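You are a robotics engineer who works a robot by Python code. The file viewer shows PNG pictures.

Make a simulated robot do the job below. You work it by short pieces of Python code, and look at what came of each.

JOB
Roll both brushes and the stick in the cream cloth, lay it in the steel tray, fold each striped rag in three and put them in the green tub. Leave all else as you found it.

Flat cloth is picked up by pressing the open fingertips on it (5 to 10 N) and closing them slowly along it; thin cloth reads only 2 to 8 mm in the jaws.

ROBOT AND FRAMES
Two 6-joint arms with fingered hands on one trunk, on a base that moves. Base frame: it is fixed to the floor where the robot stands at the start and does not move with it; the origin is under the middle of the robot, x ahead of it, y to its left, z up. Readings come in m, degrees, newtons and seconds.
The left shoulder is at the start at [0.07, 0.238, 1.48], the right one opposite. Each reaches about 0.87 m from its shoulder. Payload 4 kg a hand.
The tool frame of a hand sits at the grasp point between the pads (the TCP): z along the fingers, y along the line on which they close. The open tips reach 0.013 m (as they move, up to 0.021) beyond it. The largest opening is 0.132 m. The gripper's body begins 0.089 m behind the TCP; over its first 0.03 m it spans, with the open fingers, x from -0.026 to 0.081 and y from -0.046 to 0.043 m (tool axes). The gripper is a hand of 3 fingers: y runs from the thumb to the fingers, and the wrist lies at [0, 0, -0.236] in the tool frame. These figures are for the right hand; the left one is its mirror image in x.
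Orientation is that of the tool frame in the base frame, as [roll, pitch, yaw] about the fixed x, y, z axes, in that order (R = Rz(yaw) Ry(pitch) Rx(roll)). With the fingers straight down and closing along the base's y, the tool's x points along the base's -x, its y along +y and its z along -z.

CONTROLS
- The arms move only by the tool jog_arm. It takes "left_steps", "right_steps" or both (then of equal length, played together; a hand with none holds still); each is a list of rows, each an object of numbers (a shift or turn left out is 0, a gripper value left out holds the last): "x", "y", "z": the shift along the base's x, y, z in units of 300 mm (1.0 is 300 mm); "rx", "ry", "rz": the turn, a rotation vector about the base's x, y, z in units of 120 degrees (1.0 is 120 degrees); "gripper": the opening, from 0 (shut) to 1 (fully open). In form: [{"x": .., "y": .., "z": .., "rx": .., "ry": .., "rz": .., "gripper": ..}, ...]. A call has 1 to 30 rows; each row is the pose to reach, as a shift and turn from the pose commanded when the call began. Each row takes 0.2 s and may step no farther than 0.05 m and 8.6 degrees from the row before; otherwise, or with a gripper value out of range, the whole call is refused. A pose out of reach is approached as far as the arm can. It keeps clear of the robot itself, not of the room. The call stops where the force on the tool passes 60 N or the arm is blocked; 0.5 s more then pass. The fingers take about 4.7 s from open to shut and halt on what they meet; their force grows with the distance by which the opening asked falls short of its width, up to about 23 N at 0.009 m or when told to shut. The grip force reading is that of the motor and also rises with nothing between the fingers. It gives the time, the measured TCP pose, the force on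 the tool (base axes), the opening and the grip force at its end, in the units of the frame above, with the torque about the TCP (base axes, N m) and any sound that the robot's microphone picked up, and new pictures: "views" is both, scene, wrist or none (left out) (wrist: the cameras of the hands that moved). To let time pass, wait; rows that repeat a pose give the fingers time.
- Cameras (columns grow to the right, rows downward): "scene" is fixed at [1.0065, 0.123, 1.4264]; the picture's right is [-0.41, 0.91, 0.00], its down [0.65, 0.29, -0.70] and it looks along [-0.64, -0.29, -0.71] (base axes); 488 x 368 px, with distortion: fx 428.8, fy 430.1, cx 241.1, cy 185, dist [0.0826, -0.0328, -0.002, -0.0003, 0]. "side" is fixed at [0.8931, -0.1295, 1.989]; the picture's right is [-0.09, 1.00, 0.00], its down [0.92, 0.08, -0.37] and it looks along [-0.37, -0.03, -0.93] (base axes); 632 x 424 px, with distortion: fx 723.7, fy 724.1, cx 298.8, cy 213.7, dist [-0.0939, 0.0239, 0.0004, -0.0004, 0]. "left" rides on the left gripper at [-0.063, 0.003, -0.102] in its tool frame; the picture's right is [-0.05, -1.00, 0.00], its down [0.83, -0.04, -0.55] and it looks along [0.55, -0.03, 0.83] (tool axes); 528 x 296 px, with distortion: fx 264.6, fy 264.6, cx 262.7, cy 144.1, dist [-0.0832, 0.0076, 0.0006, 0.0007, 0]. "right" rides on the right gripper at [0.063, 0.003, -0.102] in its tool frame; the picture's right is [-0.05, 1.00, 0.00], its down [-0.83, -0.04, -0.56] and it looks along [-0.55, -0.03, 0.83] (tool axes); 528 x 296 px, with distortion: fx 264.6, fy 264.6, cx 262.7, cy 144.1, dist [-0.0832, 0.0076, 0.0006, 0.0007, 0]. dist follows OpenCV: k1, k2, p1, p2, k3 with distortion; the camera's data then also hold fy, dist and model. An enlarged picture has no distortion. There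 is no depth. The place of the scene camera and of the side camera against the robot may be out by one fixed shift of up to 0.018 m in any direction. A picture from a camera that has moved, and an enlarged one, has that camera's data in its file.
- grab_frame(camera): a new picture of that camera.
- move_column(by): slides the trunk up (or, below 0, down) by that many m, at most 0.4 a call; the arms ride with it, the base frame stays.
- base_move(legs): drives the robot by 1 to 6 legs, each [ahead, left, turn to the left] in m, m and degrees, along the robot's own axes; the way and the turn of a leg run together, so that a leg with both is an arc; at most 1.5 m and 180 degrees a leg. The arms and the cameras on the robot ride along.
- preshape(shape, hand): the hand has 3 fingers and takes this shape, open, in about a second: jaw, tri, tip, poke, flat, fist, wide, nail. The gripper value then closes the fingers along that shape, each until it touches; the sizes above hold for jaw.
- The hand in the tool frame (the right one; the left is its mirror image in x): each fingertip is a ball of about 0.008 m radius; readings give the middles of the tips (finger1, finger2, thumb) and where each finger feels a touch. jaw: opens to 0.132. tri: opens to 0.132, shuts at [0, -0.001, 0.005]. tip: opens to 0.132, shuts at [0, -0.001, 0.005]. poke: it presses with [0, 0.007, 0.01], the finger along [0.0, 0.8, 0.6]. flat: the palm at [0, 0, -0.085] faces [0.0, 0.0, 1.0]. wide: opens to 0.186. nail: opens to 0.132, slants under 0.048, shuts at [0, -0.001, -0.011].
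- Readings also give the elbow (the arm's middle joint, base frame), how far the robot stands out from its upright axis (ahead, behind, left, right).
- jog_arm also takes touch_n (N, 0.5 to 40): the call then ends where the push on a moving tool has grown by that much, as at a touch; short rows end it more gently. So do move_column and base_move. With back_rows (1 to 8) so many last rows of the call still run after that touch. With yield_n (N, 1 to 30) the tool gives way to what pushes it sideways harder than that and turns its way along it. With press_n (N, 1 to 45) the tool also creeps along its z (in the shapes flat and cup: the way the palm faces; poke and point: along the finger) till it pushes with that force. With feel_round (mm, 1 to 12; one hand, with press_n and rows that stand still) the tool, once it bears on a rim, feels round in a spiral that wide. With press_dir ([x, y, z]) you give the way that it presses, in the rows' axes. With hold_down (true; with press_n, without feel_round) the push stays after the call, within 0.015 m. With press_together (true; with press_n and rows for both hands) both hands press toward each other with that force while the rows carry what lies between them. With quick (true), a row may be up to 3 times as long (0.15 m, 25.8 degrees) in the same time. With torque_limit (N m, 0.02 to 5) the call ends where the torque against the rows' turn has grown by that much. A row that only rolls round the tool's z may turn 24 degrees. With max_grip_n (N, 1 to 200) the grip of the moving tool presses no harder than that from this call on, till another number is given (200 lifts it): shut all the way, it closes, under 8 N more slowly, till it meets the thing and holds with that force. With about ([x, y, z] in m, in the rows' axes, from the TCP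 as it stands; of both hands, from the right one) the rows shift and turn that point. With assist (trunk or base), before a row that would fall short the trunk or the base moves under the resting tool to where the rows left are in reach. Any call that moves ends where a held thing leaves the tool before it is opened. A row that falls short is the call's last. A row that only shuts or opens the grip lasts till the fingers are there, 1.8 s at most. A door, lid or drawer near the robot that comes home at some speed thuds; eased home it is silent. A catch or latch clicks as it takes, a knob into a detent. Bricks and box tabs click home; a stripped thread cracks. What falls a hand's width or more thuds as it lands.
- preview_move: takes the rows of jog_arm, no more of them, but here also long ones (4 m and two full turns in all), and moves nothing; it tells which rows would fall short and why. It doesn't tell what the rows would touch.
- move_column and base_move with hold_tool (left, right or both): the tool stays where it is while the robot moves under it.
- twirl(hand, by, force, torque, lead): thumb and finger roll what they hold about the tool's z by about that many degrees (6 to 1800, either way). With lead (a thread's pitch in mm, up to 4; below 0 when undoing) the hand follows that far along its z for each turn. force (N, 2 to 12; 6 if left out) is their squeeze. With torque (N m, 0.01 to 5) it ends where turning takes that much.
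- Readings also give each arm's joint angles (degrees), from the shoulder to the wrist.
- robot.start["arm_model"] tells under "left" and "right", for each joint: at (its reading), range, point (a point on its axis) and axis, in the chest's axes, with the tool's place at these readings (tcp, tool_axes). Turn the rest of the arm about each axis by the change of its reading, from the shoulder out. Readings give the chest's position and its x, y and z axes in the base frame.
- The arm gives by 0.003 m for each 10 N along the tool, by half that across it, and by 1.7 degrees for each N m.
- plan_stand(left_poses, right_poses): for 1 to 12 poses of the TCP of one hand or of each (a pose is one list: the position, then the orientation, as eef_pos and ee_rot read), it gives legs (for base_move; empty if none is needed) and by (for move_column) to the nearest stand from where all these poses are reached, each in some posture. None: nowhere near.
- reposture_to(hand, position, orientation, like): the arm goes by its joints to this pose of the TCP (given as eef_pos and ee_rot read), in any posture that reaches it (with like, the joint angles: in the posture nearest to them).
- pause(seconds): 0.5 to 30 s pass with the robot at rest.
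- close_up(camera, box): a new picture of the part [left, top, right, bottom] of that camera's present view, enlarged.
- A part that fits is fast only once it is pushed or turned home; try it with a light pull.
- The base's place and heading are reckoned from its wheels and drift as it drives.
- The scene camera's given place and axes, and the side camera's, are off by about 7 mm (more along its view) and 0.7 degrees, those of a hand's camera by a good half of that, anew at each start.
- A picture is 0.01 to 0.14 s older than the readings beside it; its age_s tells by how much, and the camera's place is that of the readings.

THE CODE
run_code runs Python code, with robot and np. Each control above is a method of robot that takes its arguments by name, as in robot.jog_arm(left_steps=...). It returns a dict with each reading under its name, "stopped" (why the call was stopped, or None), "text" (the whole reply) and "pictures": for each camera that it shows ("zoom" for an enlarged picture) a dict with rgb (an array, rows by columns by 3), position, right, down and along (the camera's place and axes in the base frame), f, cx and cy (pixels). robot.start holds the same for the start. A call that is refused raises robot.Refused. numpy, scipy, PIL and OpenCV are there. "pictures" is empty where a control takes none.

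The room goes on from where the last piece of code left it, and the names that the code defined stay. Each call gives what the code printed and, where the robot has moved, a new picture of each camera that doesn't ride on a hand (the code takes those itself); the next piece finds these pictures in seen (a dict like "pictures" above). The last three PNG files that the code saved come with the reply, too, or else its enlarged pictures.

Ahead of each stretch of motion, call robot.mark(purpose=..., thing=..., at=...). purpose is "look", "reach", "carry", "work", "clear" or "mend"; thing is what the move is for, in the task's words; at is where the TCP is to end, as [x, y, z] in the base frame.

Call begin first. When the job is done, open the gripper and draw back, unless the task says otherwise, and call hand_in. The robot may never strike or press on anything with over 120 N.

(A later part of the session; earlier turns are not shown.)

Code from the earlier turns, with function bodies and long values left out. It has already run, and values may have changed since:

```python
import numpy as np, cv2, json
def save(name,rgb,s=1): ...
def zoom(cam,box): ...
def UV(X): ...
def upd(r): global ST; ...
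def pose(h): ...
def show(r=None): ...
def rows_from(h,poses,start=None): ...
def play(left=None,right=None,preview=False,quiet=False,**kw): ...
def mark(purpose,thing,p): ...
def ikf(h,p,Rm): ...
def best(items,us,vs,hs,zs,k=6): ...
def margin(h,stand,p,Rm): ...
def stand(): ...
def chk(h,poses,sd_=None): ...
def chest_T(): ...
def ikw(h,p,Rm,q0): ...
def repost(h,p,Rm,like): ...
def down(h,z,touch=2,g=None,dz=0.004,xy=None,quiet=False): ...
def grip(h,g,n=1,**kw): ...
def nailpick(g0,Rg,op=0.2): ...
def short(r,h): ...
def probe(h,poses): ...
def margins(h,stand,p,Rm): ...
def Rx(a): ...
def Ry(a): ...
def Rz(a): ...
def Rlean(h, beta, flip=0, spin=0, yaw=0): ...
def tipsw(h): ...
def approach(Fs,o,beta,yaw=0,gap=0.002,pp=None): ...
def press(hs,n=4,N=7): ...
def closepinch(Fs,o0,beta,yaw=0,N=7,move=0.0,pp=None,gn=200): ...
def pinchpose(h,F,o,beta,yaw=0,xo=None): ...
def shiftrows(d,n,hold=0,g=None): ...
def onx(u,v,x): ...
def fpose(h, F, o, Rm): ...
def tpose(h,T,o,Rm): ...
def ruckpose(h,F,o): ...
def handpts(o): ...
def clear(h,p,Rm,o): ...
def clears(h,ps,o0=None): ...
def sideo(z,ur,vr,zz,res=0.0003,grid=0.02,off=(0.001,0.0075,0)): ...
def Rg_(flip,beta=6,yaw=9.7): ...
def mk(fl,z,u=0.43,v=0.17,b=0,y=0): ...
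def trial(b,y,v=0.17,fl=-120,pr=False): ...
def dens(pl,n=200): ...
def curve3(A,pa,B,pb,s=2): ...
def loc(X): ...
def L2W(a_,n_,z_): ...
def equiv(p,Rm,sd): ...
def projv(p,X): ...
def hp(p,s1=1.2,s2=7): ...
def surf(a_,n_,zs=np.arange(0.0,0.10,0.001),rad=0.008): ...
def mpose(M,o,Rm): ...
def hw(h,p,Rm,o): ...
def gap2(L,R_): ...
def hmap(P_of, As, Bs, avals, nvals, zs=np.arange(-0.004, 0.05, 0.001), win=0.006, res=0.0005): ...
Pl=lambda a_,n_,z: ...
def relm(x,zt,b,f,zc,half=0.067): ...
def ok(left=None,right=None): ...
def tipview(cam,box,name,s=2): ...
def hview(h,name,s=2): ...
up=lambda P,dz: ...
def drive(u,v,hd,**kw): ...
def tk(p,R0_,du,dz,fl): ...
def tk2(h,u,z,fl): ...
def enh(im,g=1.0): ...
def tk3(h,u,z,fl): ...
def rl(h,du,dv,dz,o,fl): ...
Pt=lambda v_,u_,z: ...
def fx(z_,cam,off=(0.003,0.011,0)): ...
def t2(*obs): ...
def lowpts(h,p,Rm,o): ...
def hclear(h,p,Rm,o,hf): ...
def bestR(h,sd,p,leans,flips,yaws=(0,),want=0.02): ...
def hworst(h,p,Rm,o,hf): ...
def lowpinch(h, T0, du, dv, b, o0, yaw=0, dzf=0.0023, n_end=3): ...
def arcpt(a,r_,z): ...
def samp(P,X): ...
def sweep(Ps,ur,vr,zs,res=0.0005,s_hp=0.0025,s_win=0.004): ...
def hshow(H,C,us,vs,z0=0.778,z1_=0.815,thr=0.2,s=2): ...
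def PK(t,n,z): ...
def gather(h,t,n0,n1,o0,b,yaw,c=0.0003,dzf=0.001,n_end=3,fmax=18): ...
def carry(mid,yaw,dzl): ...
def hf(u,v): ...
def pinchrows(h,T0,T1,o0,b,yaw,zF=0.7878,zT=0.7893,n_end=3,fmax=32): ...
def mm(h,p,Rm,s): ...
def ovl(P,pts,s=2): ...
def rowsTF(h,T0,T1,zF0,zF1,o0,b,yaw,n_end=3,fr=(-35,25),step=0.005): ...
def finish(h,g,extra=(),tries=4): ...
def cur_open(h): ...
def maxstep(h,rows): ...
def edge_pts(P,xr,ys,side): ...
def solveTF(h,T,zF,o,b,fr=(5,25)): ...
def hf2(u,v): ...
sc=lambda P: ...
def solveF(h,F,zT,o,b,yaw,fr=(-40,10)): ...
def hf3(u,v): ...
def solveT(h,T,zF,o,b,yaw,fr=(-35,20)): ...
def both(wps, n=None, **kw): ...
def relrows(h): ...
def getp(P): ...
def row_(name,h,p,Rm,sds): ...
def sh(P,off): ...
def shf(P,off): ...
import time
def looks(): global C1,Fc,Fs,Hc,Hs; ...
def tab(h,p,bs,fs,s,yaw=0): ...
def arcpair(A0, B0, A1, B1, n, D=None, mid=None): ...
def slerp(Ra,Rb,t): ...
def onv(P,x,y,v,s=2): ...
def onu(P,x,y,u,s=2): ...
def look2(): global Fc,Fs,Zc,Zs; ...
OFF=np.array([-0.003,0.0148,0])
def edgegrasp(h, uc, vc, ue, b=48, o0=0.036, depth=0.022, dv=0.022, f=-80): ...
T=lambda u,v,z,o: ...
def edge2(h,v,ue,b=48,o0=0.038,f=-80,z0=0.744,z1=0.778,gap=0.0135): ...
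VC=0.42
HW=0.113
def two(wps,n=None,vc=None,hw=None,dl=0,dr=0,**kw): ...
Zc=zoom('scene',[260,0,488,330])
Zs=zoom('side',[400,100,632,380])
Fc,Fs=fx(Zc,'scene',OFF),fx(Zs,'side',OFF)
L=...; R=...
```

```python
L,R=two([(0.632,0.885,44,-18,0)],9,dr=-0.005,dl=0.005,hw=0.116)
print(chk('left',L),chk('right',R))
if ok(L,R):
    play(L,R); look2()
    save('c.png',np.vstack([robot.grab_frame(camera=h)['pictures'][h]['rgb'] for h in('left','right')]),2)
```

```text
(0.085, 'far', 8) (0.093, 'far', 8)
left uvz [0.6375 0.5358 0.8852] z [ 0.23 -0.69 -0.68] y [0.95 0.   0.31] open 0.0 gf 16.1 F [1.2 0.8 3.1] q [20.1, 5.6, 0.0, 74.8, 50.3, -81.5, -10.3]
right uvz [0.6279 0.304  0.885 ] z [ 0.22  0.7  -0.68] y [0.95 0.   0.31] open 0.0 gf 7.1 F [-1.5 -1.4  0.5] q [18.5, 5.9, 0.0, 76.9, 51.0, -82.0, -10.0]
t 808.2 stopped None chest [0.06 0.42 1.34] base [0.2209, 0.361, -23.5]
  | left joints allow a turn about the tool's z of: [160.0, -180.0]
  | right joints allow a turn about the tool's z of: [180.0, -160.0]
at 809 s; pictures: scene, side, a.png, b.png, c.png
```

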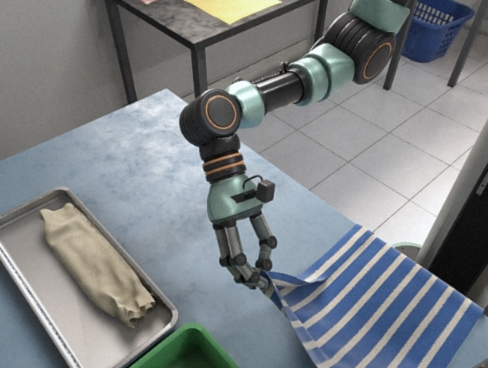

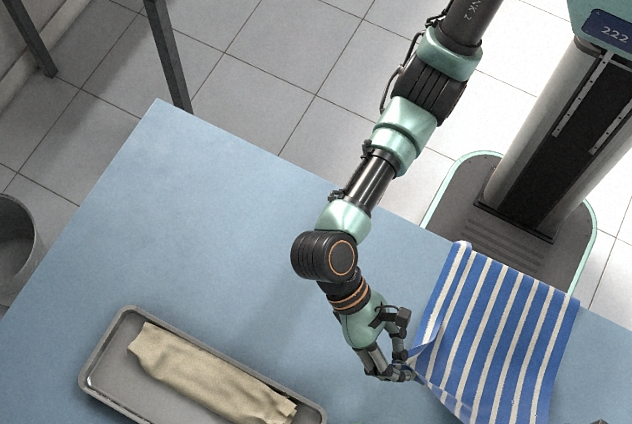

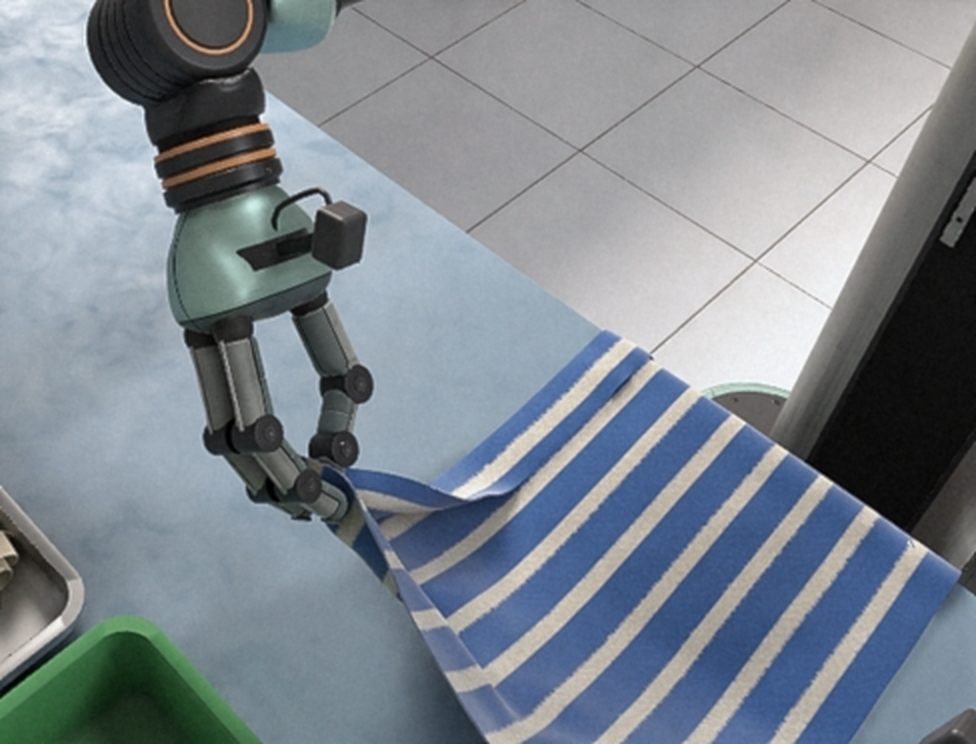

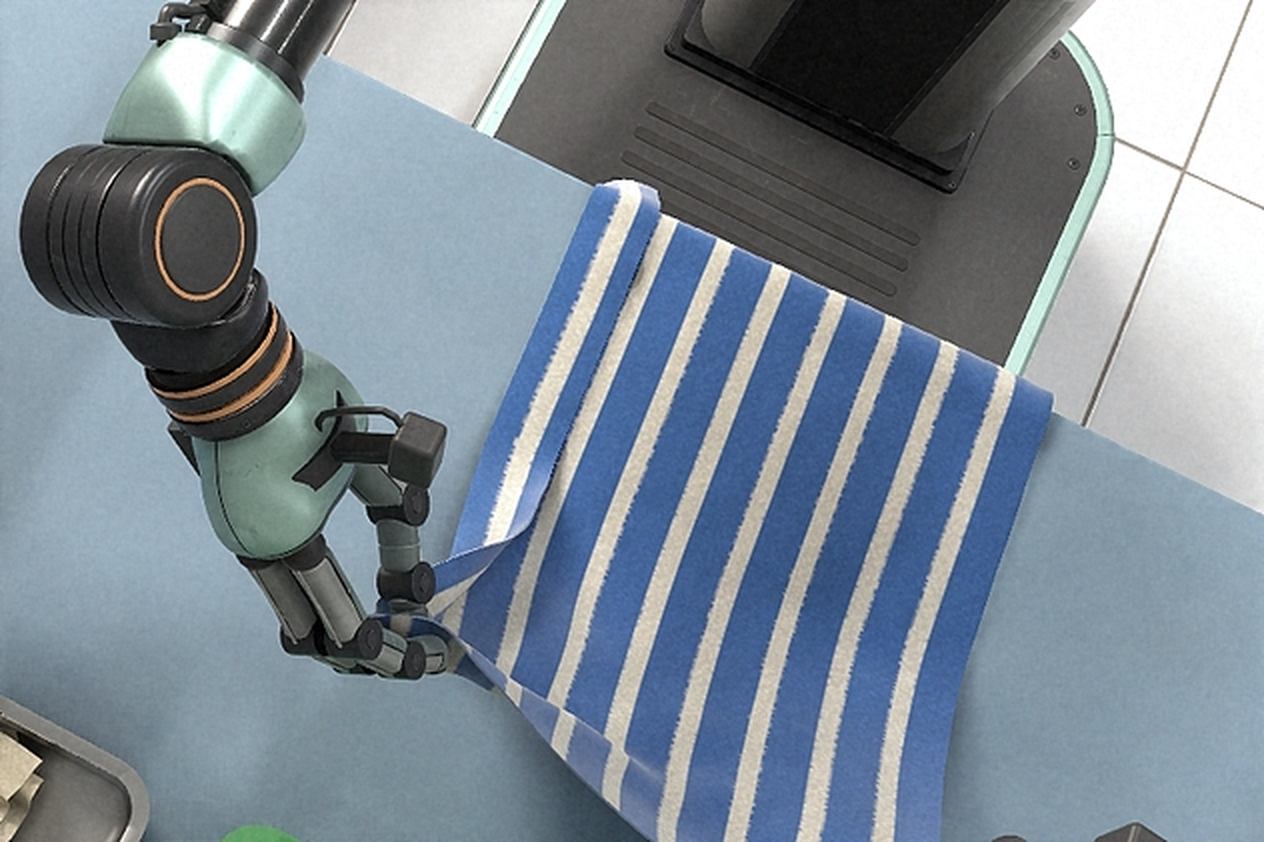

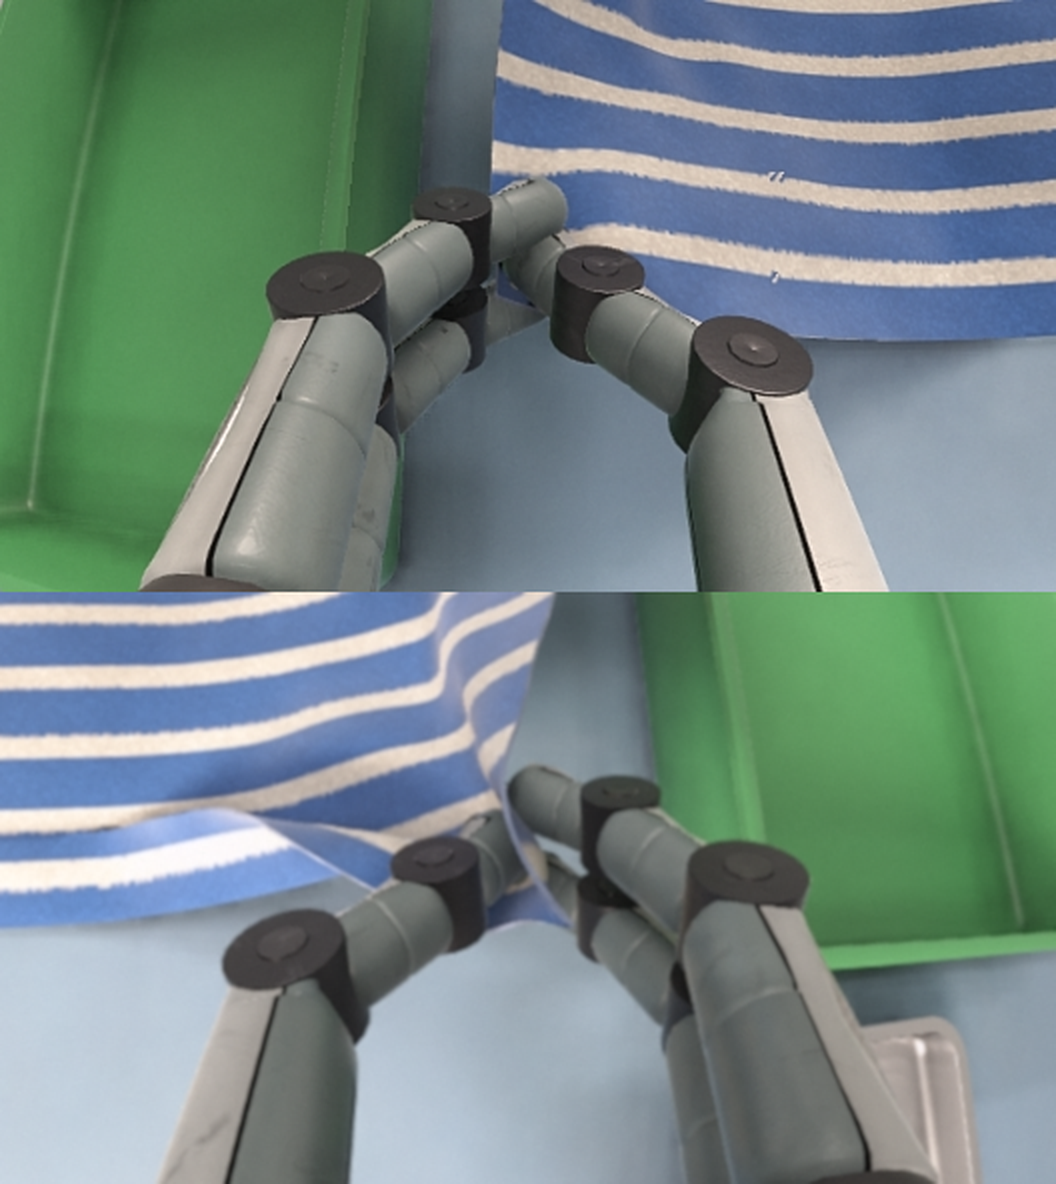

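```python
HW=0.121
L,R=two([(0.53,0.965,52,-18,0),(0.42,0.985,66,-20,0),(0.325,0.94,72,-22,0),(0.305,0.855,62,-22,0)],24)
print(chk('left',L),chk('right',R),maxstep('left',L))
if ok(L,R):
    mark('mend','blue striped rag, turned-over edge',L[-1][0])
    play(L,R); time.sleep(1.0); look2()
    save('c.png',np.vstack([robot.grab_frame(camera=h)['pictures'][h]['rgb'] for h in('left','right')]),2)
```

```text
(0.036, 'ring', 15) (0.035, 'ring', 15) (0.0191, 2.41)
left uvz [0.3046 0.541  0.855 ] z [ 0.17 -0.88 -0.43] y [ 0.93 -0.    0.37] open 0.0 gf 15.9 F [1.8 0.8 3.8] q [-36.4, 22.3, 0.0, 109.4, 87.9, -66.0, -33.9]
right uvz [0.3033 0.2997 0.8555] z [ 0.18  0.88 -0.44] y [0.93 0.   0.38] open 0.0 gf 6.8 F [-1.6 -2.3  0.6] q [-37.1, 22.2, 0.0, 110.0, 87.7, -65.2, -34.0]
t 815.8 stopped None chest [0.057 0.42  1.34 ] base [0.2209, 0.361, -23.5]
  | left joints allow a turn about the tool's z of: [130.0, -200.0]
  | right joints allow a turn about the tool's z of: [200.0, -130.0]
at 816 s; pictures: scene, side, a.png, b.png, c.png
```

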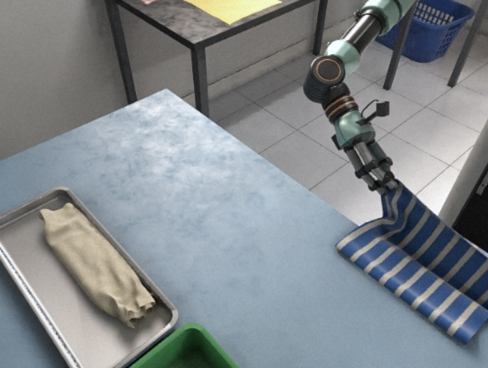

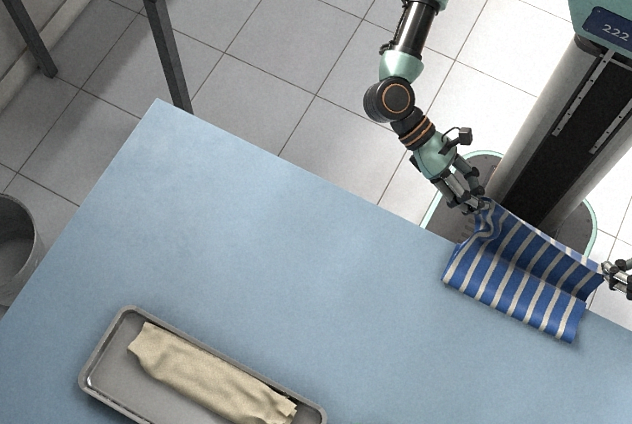

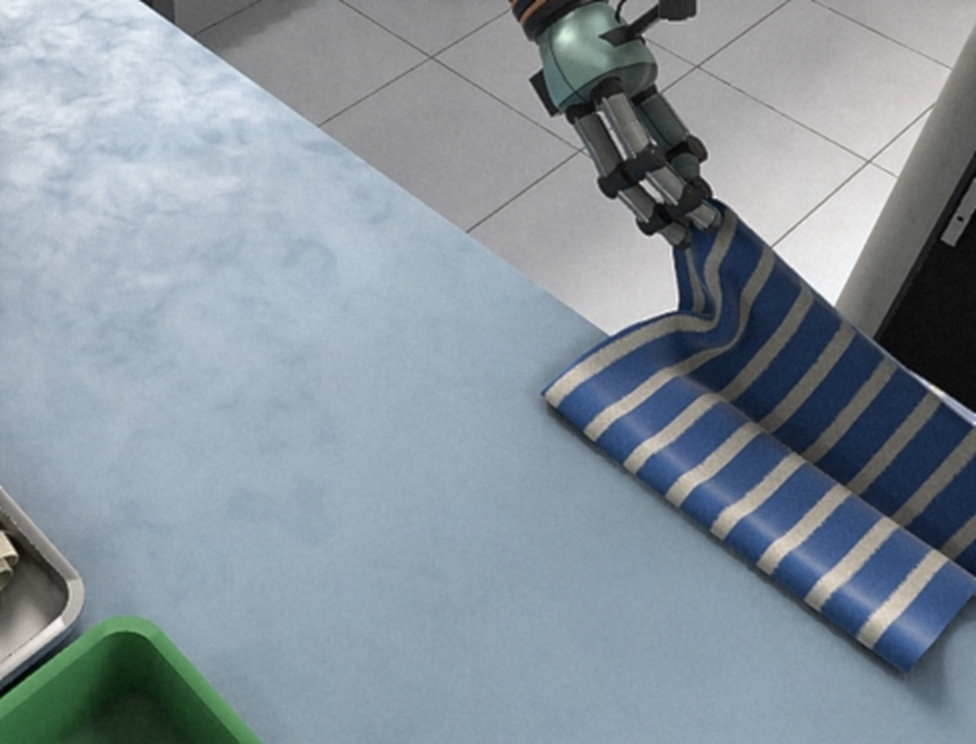

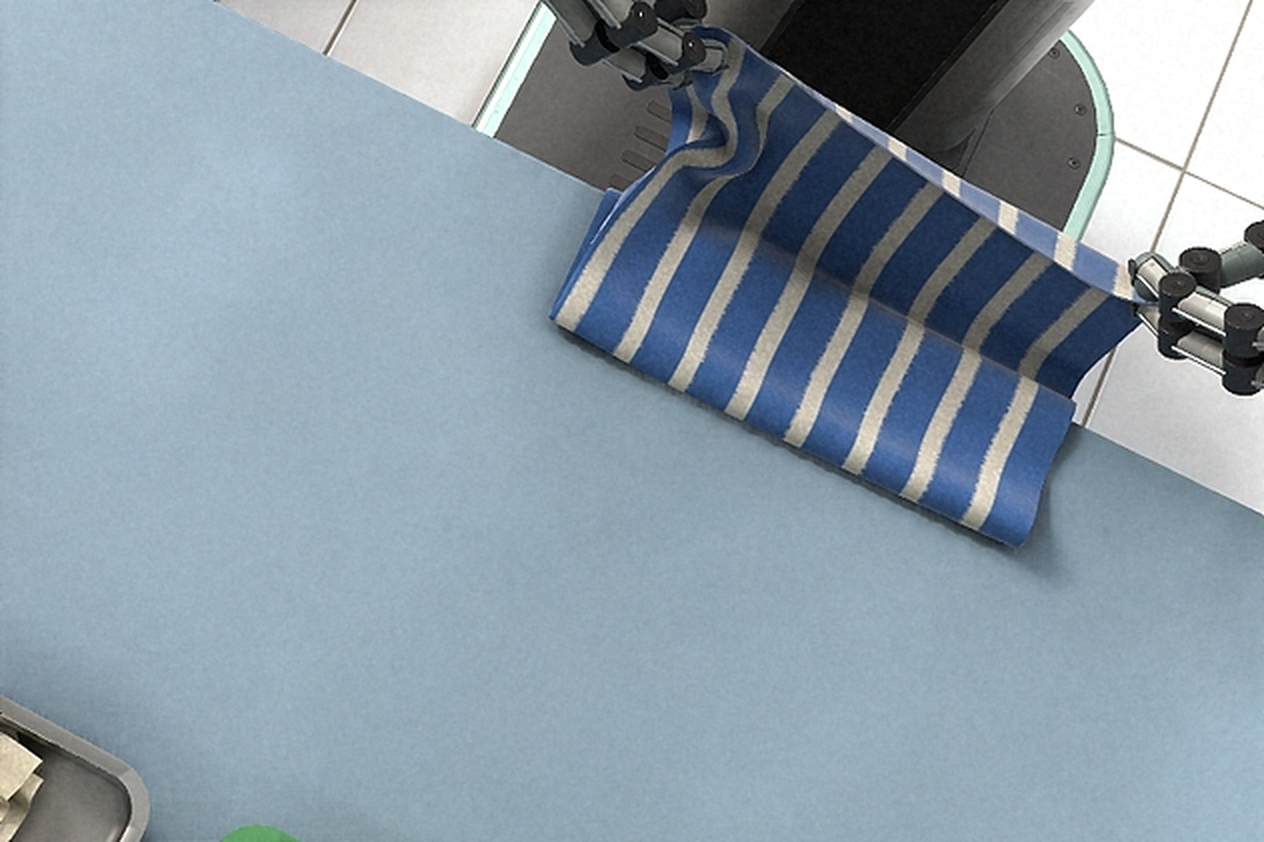

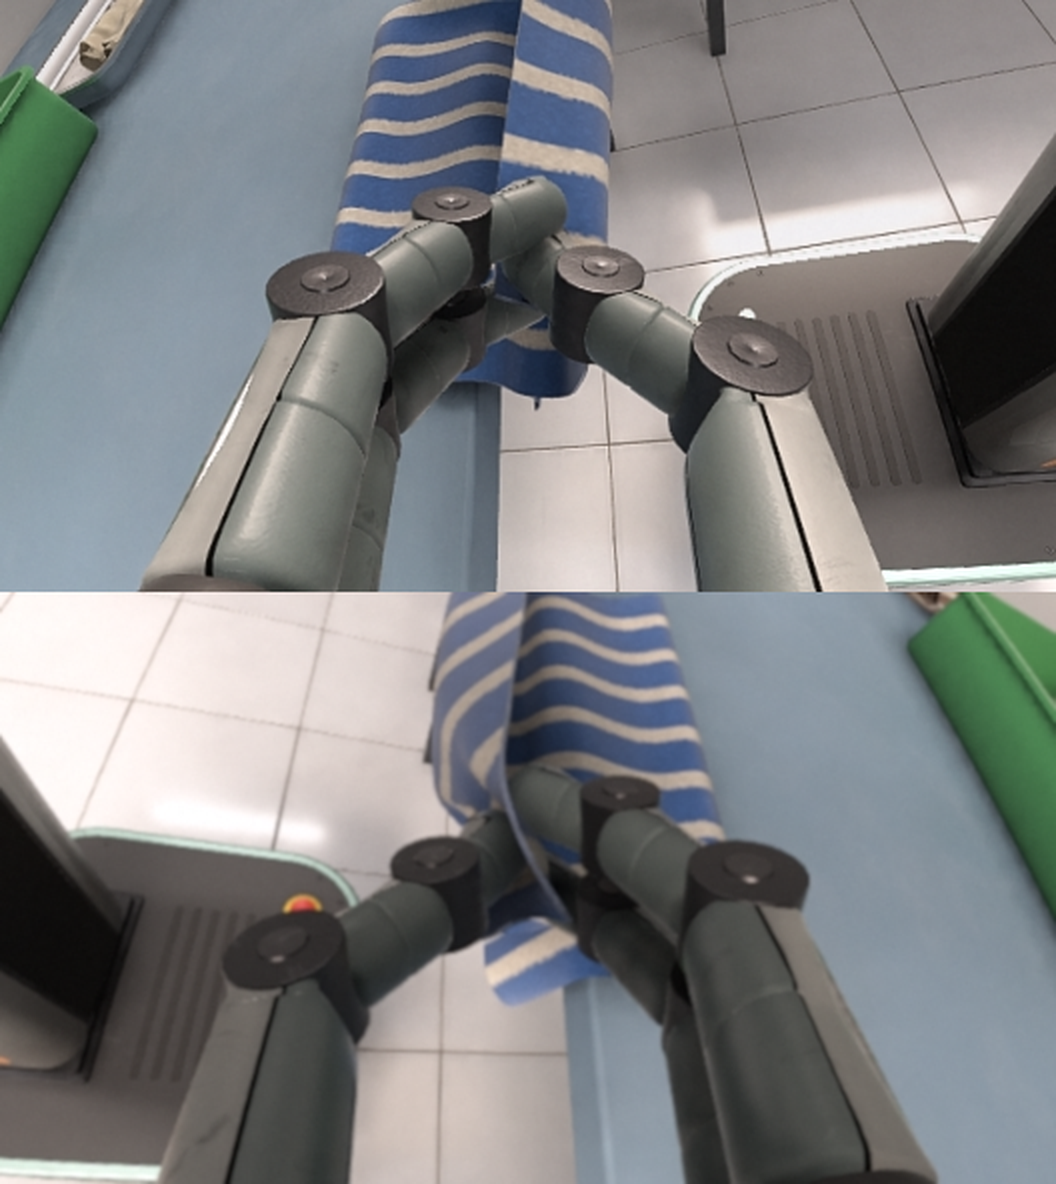

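```python
show()
L,R=two([(0.31,0.96,76,-20,0),(0.30,1.05,94,-15,0),(0.29,1.10,102,-15,0)],16)
print(chk('left',L),chk('right',R),maxstep('left',L))
if ok(L,R):
    mark('mend','blue striped rag, turned-over edge',L[-1][0])
    play(L,R); time.sleep(1.0)
    save('a.png',zoom('scene',[260,0,488,330])['rgb'],2); save('b.png',zoom('side',[400,100,632,380])['rgb'],2)
    save('c.png',np.vstack([robot.grab_frame(camera=h)['pictures'][h]['rgb'] for h in('left','right')]),2)
```

```text
left uvz [0.3046 0.541  0.855 ] z [ 0.17 -0.88 -0.43] y [ 0.93 -0.    0.37] open 0.0 gf 15.9 F [1.8 0.8 3.8] q [-36.4, 22.3, 0.0, 109.4, 87.9, -66.0, -33.9]
right uvz [0.3033 0.2997 0.8555] z [ 0.18  0.88 -0.44] y [0.93 0.   0.38] open 0.0 gf 6.8 F [-1.6 -2.3  0.6] q [-37.1, 22.2, 0.0, 110.0, 87.7, -65.2, -34.0]
t 815.8 stopped None chest [0.057 0.42  1.34 ] base [0.2209, 0.361, -23.5]
(0.019, 'ring', 15) (0.018, 'ring', 15) (0.0164, 3.39)
left uvz [0.2906 0.5409 1.1009] z [-0.06 -0.98  0.2 ] y [ 0.96 -0.    0.26] open 0.0 gf 16.6 F [ 3.  -0.4  4.2] q [-35.6, 41.4, 0.0, 123.2, 137.7, -74.3, -28.3]
right uvz [0.2909 0.2988 1.1   ] z [-0.05  0.98  0.2 ] y [0.97 0.   0.26] open 0.0 gf 7.1 F [-1.8 -2.9  1.2] q [-35.7, 41.5, 0.0, 123.1, 137.8, -74.1, -28.2]
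t 819.6 stopped None chest [0.057 0.42  1.34 ] base [0.2209, 0.361, -23.5]
  | left joints allow a turn about the tool's z of: [140.0, -200.0]
  | right joints allow a turn about the tool's z of: [200.0, -140.0]
at 821 s; pictures: scene, side, a.png, b.png, c.png
```

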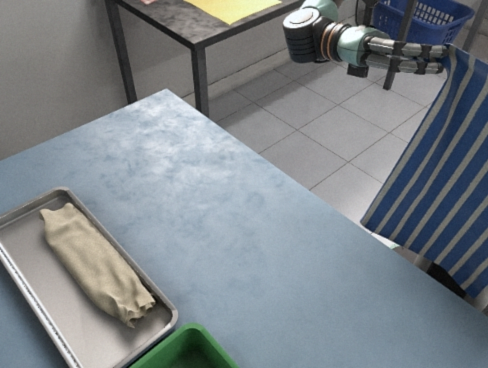

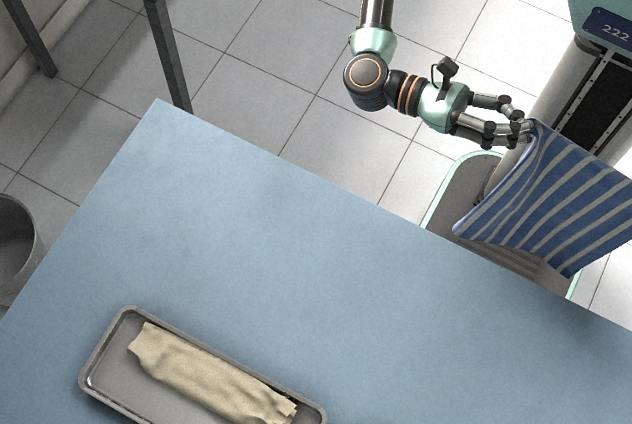

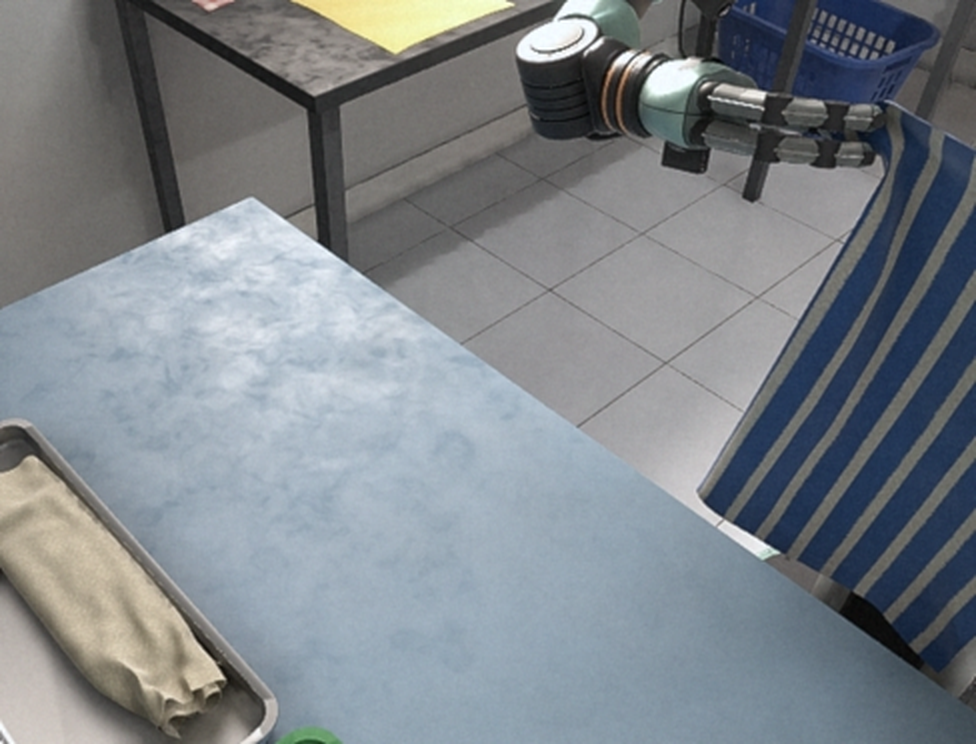

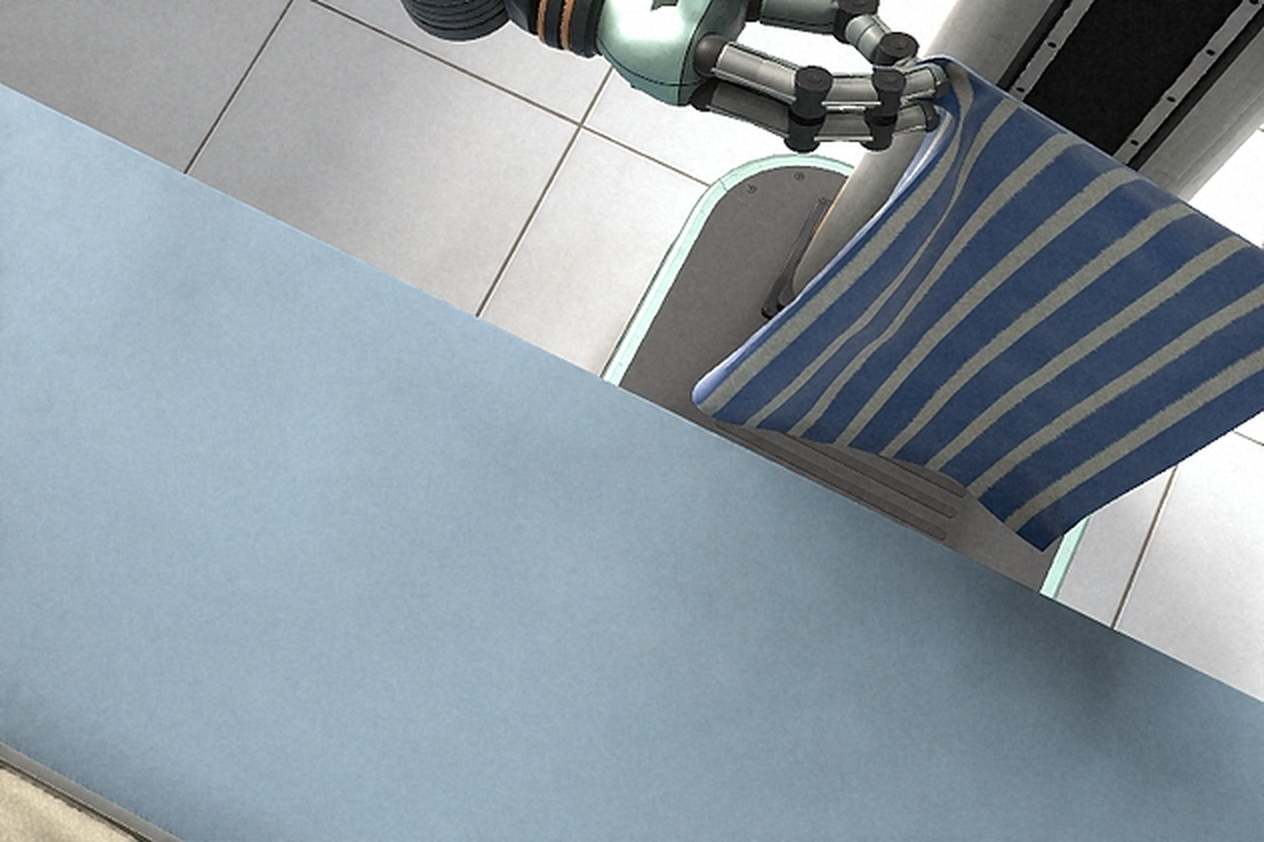

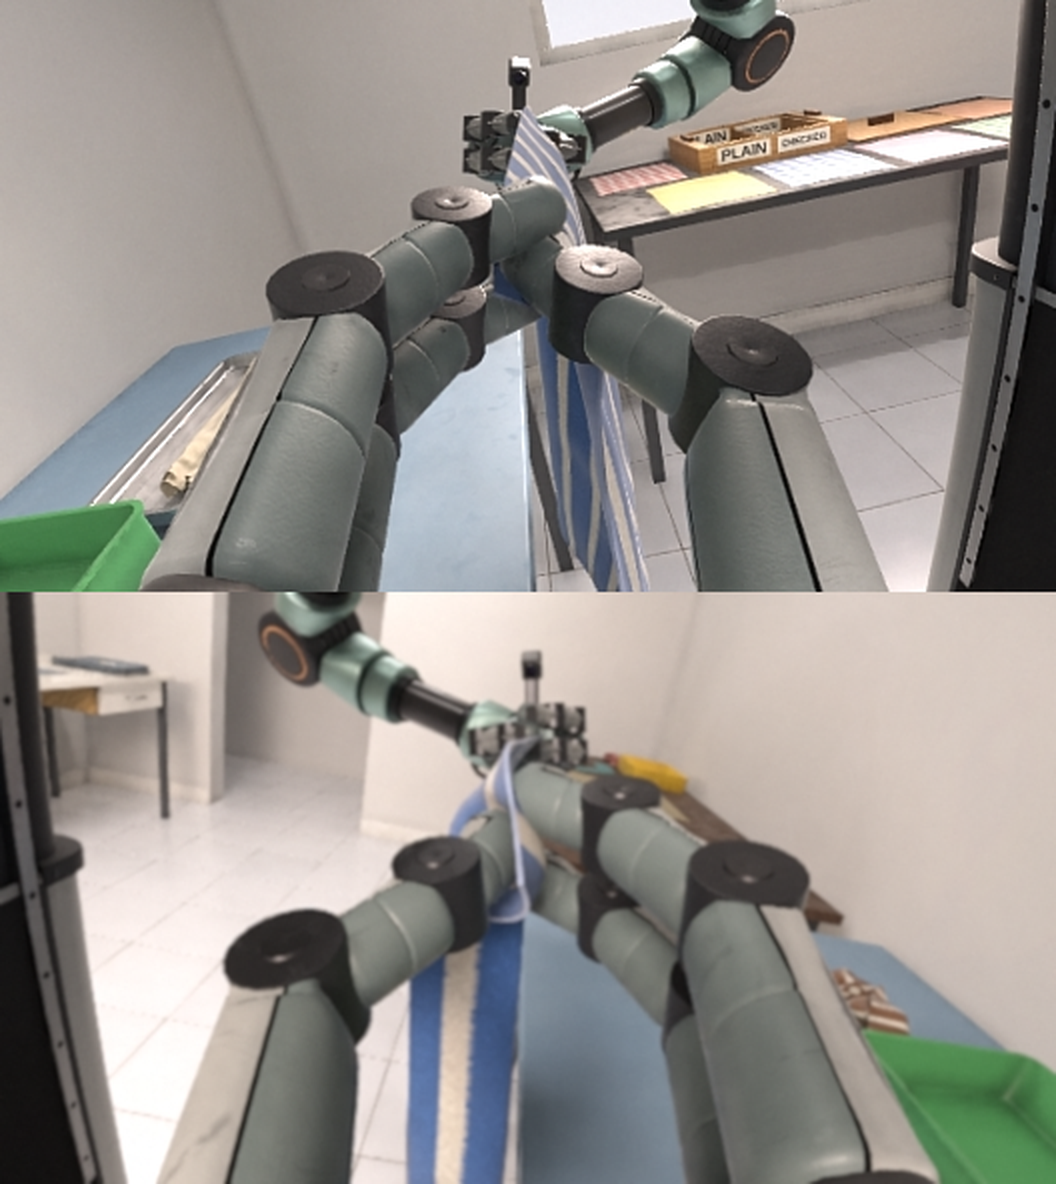

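```python
L,R=two([(0.288,0.98,82,-15,0),(0.30,0.86,62,-10,0),(0.345,0.828,56,-4,0),(0.43,0.825,52,0,0)],28)
print(chk('left',L),chk('right',R),maxstep('left',L),min(clear('left',x[0],x[1],0.002) for x in L))
if ok(L,R):
    play(L,R); look2()
    save('c.png',np.vstack([robot.grab_frame(camera=h)['pictures'][h]['rgb'] for h in('left','right')]),2)
```

```text
(0.02, 'ring', 0) (0.019, 'ring', 0) (0.0141, 2.42) 0.022965563580091004
left uvz [0.4295 0.5409 0.8247] z [ 0.   -0.79 -0.61] y [1. 0. 0.] open 0.0 gf 16.1 F [1.3 1.2 3.4] q [-7.4, 12.0, 0.0, 92.8, 64.1, -86.6, -3.5]
right uvz [0.4303 0.2993 0.825 ] z [ 0.    0.79 -0.62] y [1. 0. 0.] open 0.0 gf 7.2 F [-1.5 -2.2  0.9] q [-7.3, 12.0, 0.0, 92.8, 64.1, -86.7, -3.5]
t 828.9 stopped None chest [0.058 0.42  1.34 ] base [0.2209, 0.361, -23.5]
  | left joints allow a turn about the tool's z of: [160.0, -170.0]
  | right joints allow a turn about the tool's z of: [170.0, -160.0]
at 830 s; pictures: scene, side, a.png, b.png, c.png
```

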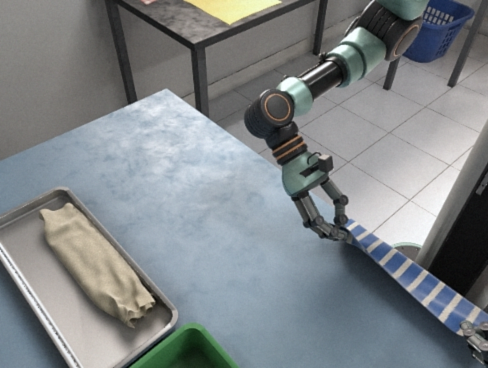

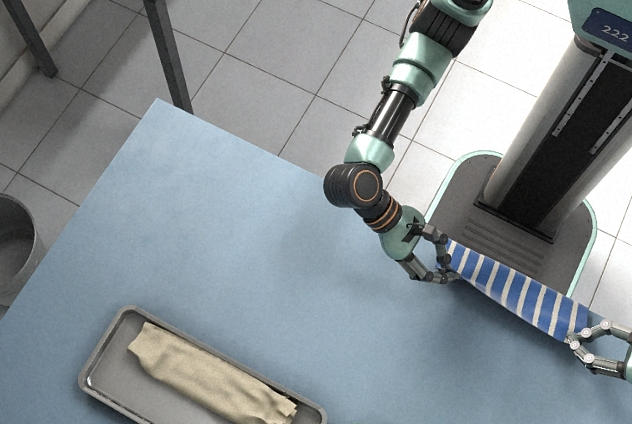

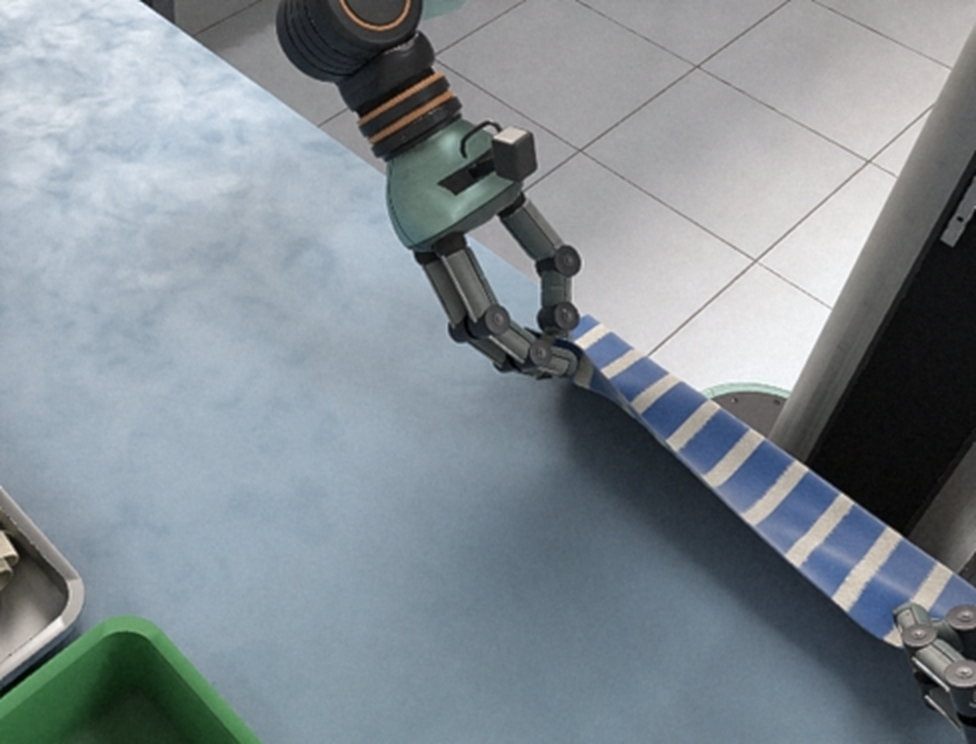

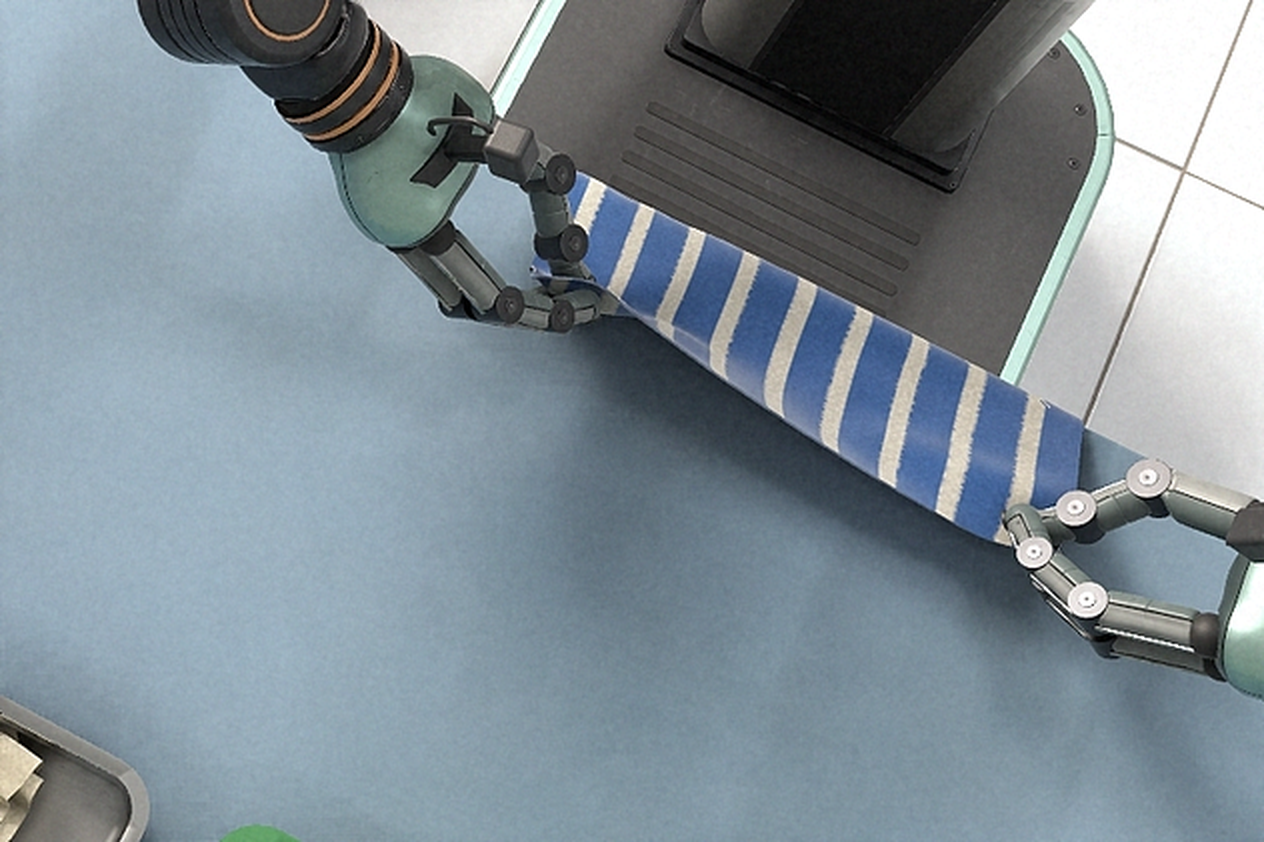

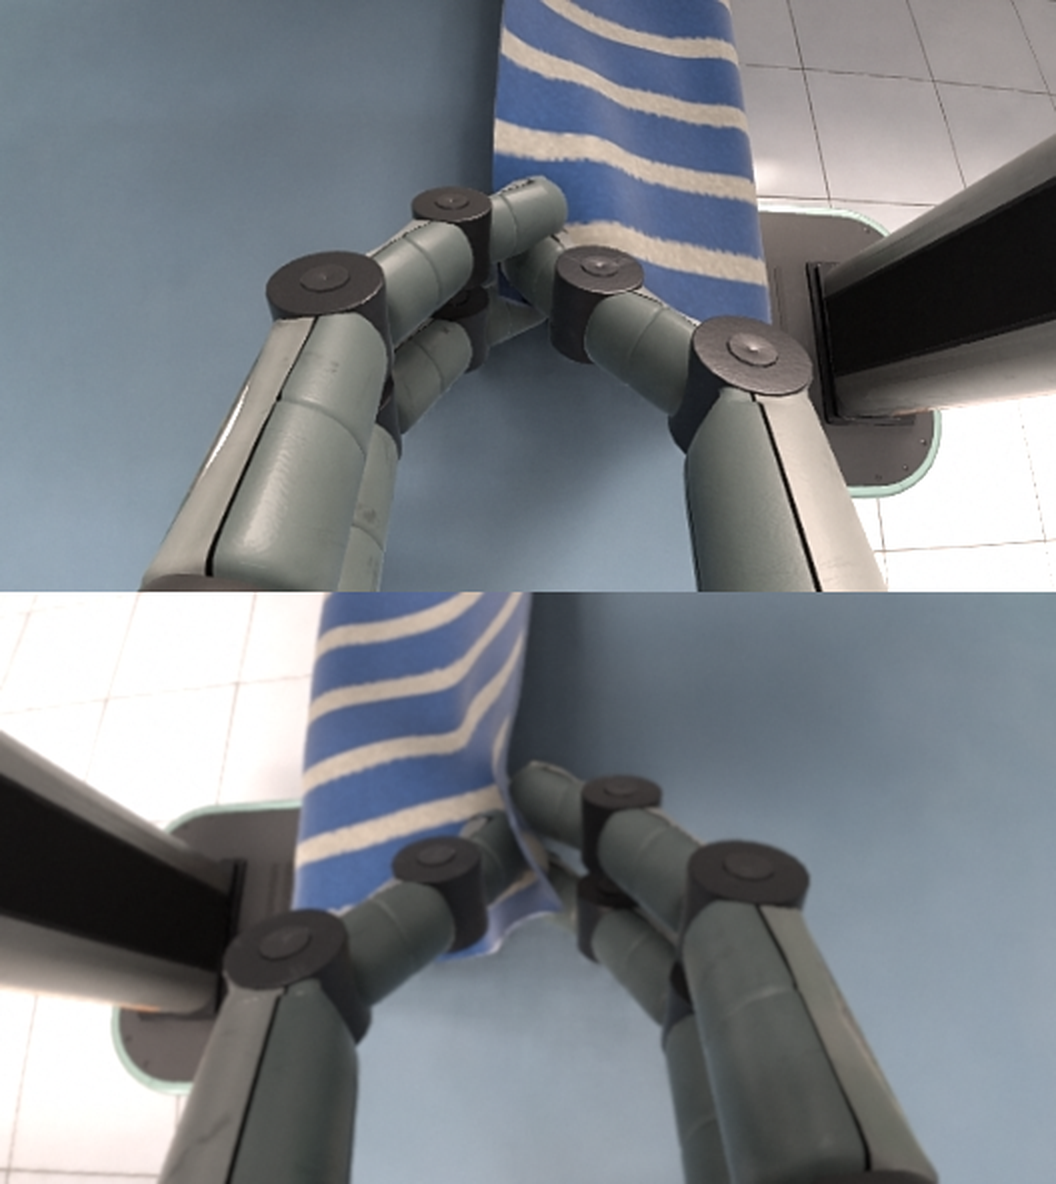

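```python
L,R=two([(0.54,0.828,48,-5,0),(0.652,0.86,44,-18,0)],20,dl=0.004,dr=-0.004)
print(chk('left',L),chk('right',R),maxstep('left',L),min(hclear('left',x[0],x[1],0.002,hf2) for x in L))
if ok(L,R):
    mark('work','blue striped rag',L[-1][0])
    play(L,R); look2()
    save('c.png',np.vstack([robot.grab_frame(camera=h)['pictures'][h]['rgb'] for h in('left','right')]),2)
```

```text
(0.054, 'far', 19) (0.06, 'far', 19) (0.0122, 1.42) 0.022952302428671967
left uvz [0.6563 0.5414 0.8598] z [ 0.23 -0.69 -0.69] y [0.95 0.01 0.31] open 0.0 gf 15.9 F [ 1.3 -0.1  3. ] q [24.3, 5.5, 0.0, 64.1, 50.9, -77.4, -15.4]
right uvz [0.6474 0.2983 0.86  ] z [ 0.22  0.7  -0.68] y [ 0.95 -0.    0.3 ] open 0.0 gf 6.7 F [-1.1 -0.3  0.2] q [22.8, 5.9, 0.0, 66.2, 51.5, -78.3, -14.8]
t 835.3 stopped None chest [0.06 0.42 1.34] base [0.2209, 0.361, -23.5]
  | left joints allow a turn about the tool's z of: [150.0, -180.0]
  | right joints allow a turn about the tool's z of: [180.0, -150.0]
at 835 s; pictures: scene, side, a.png, b.png, c.png
```

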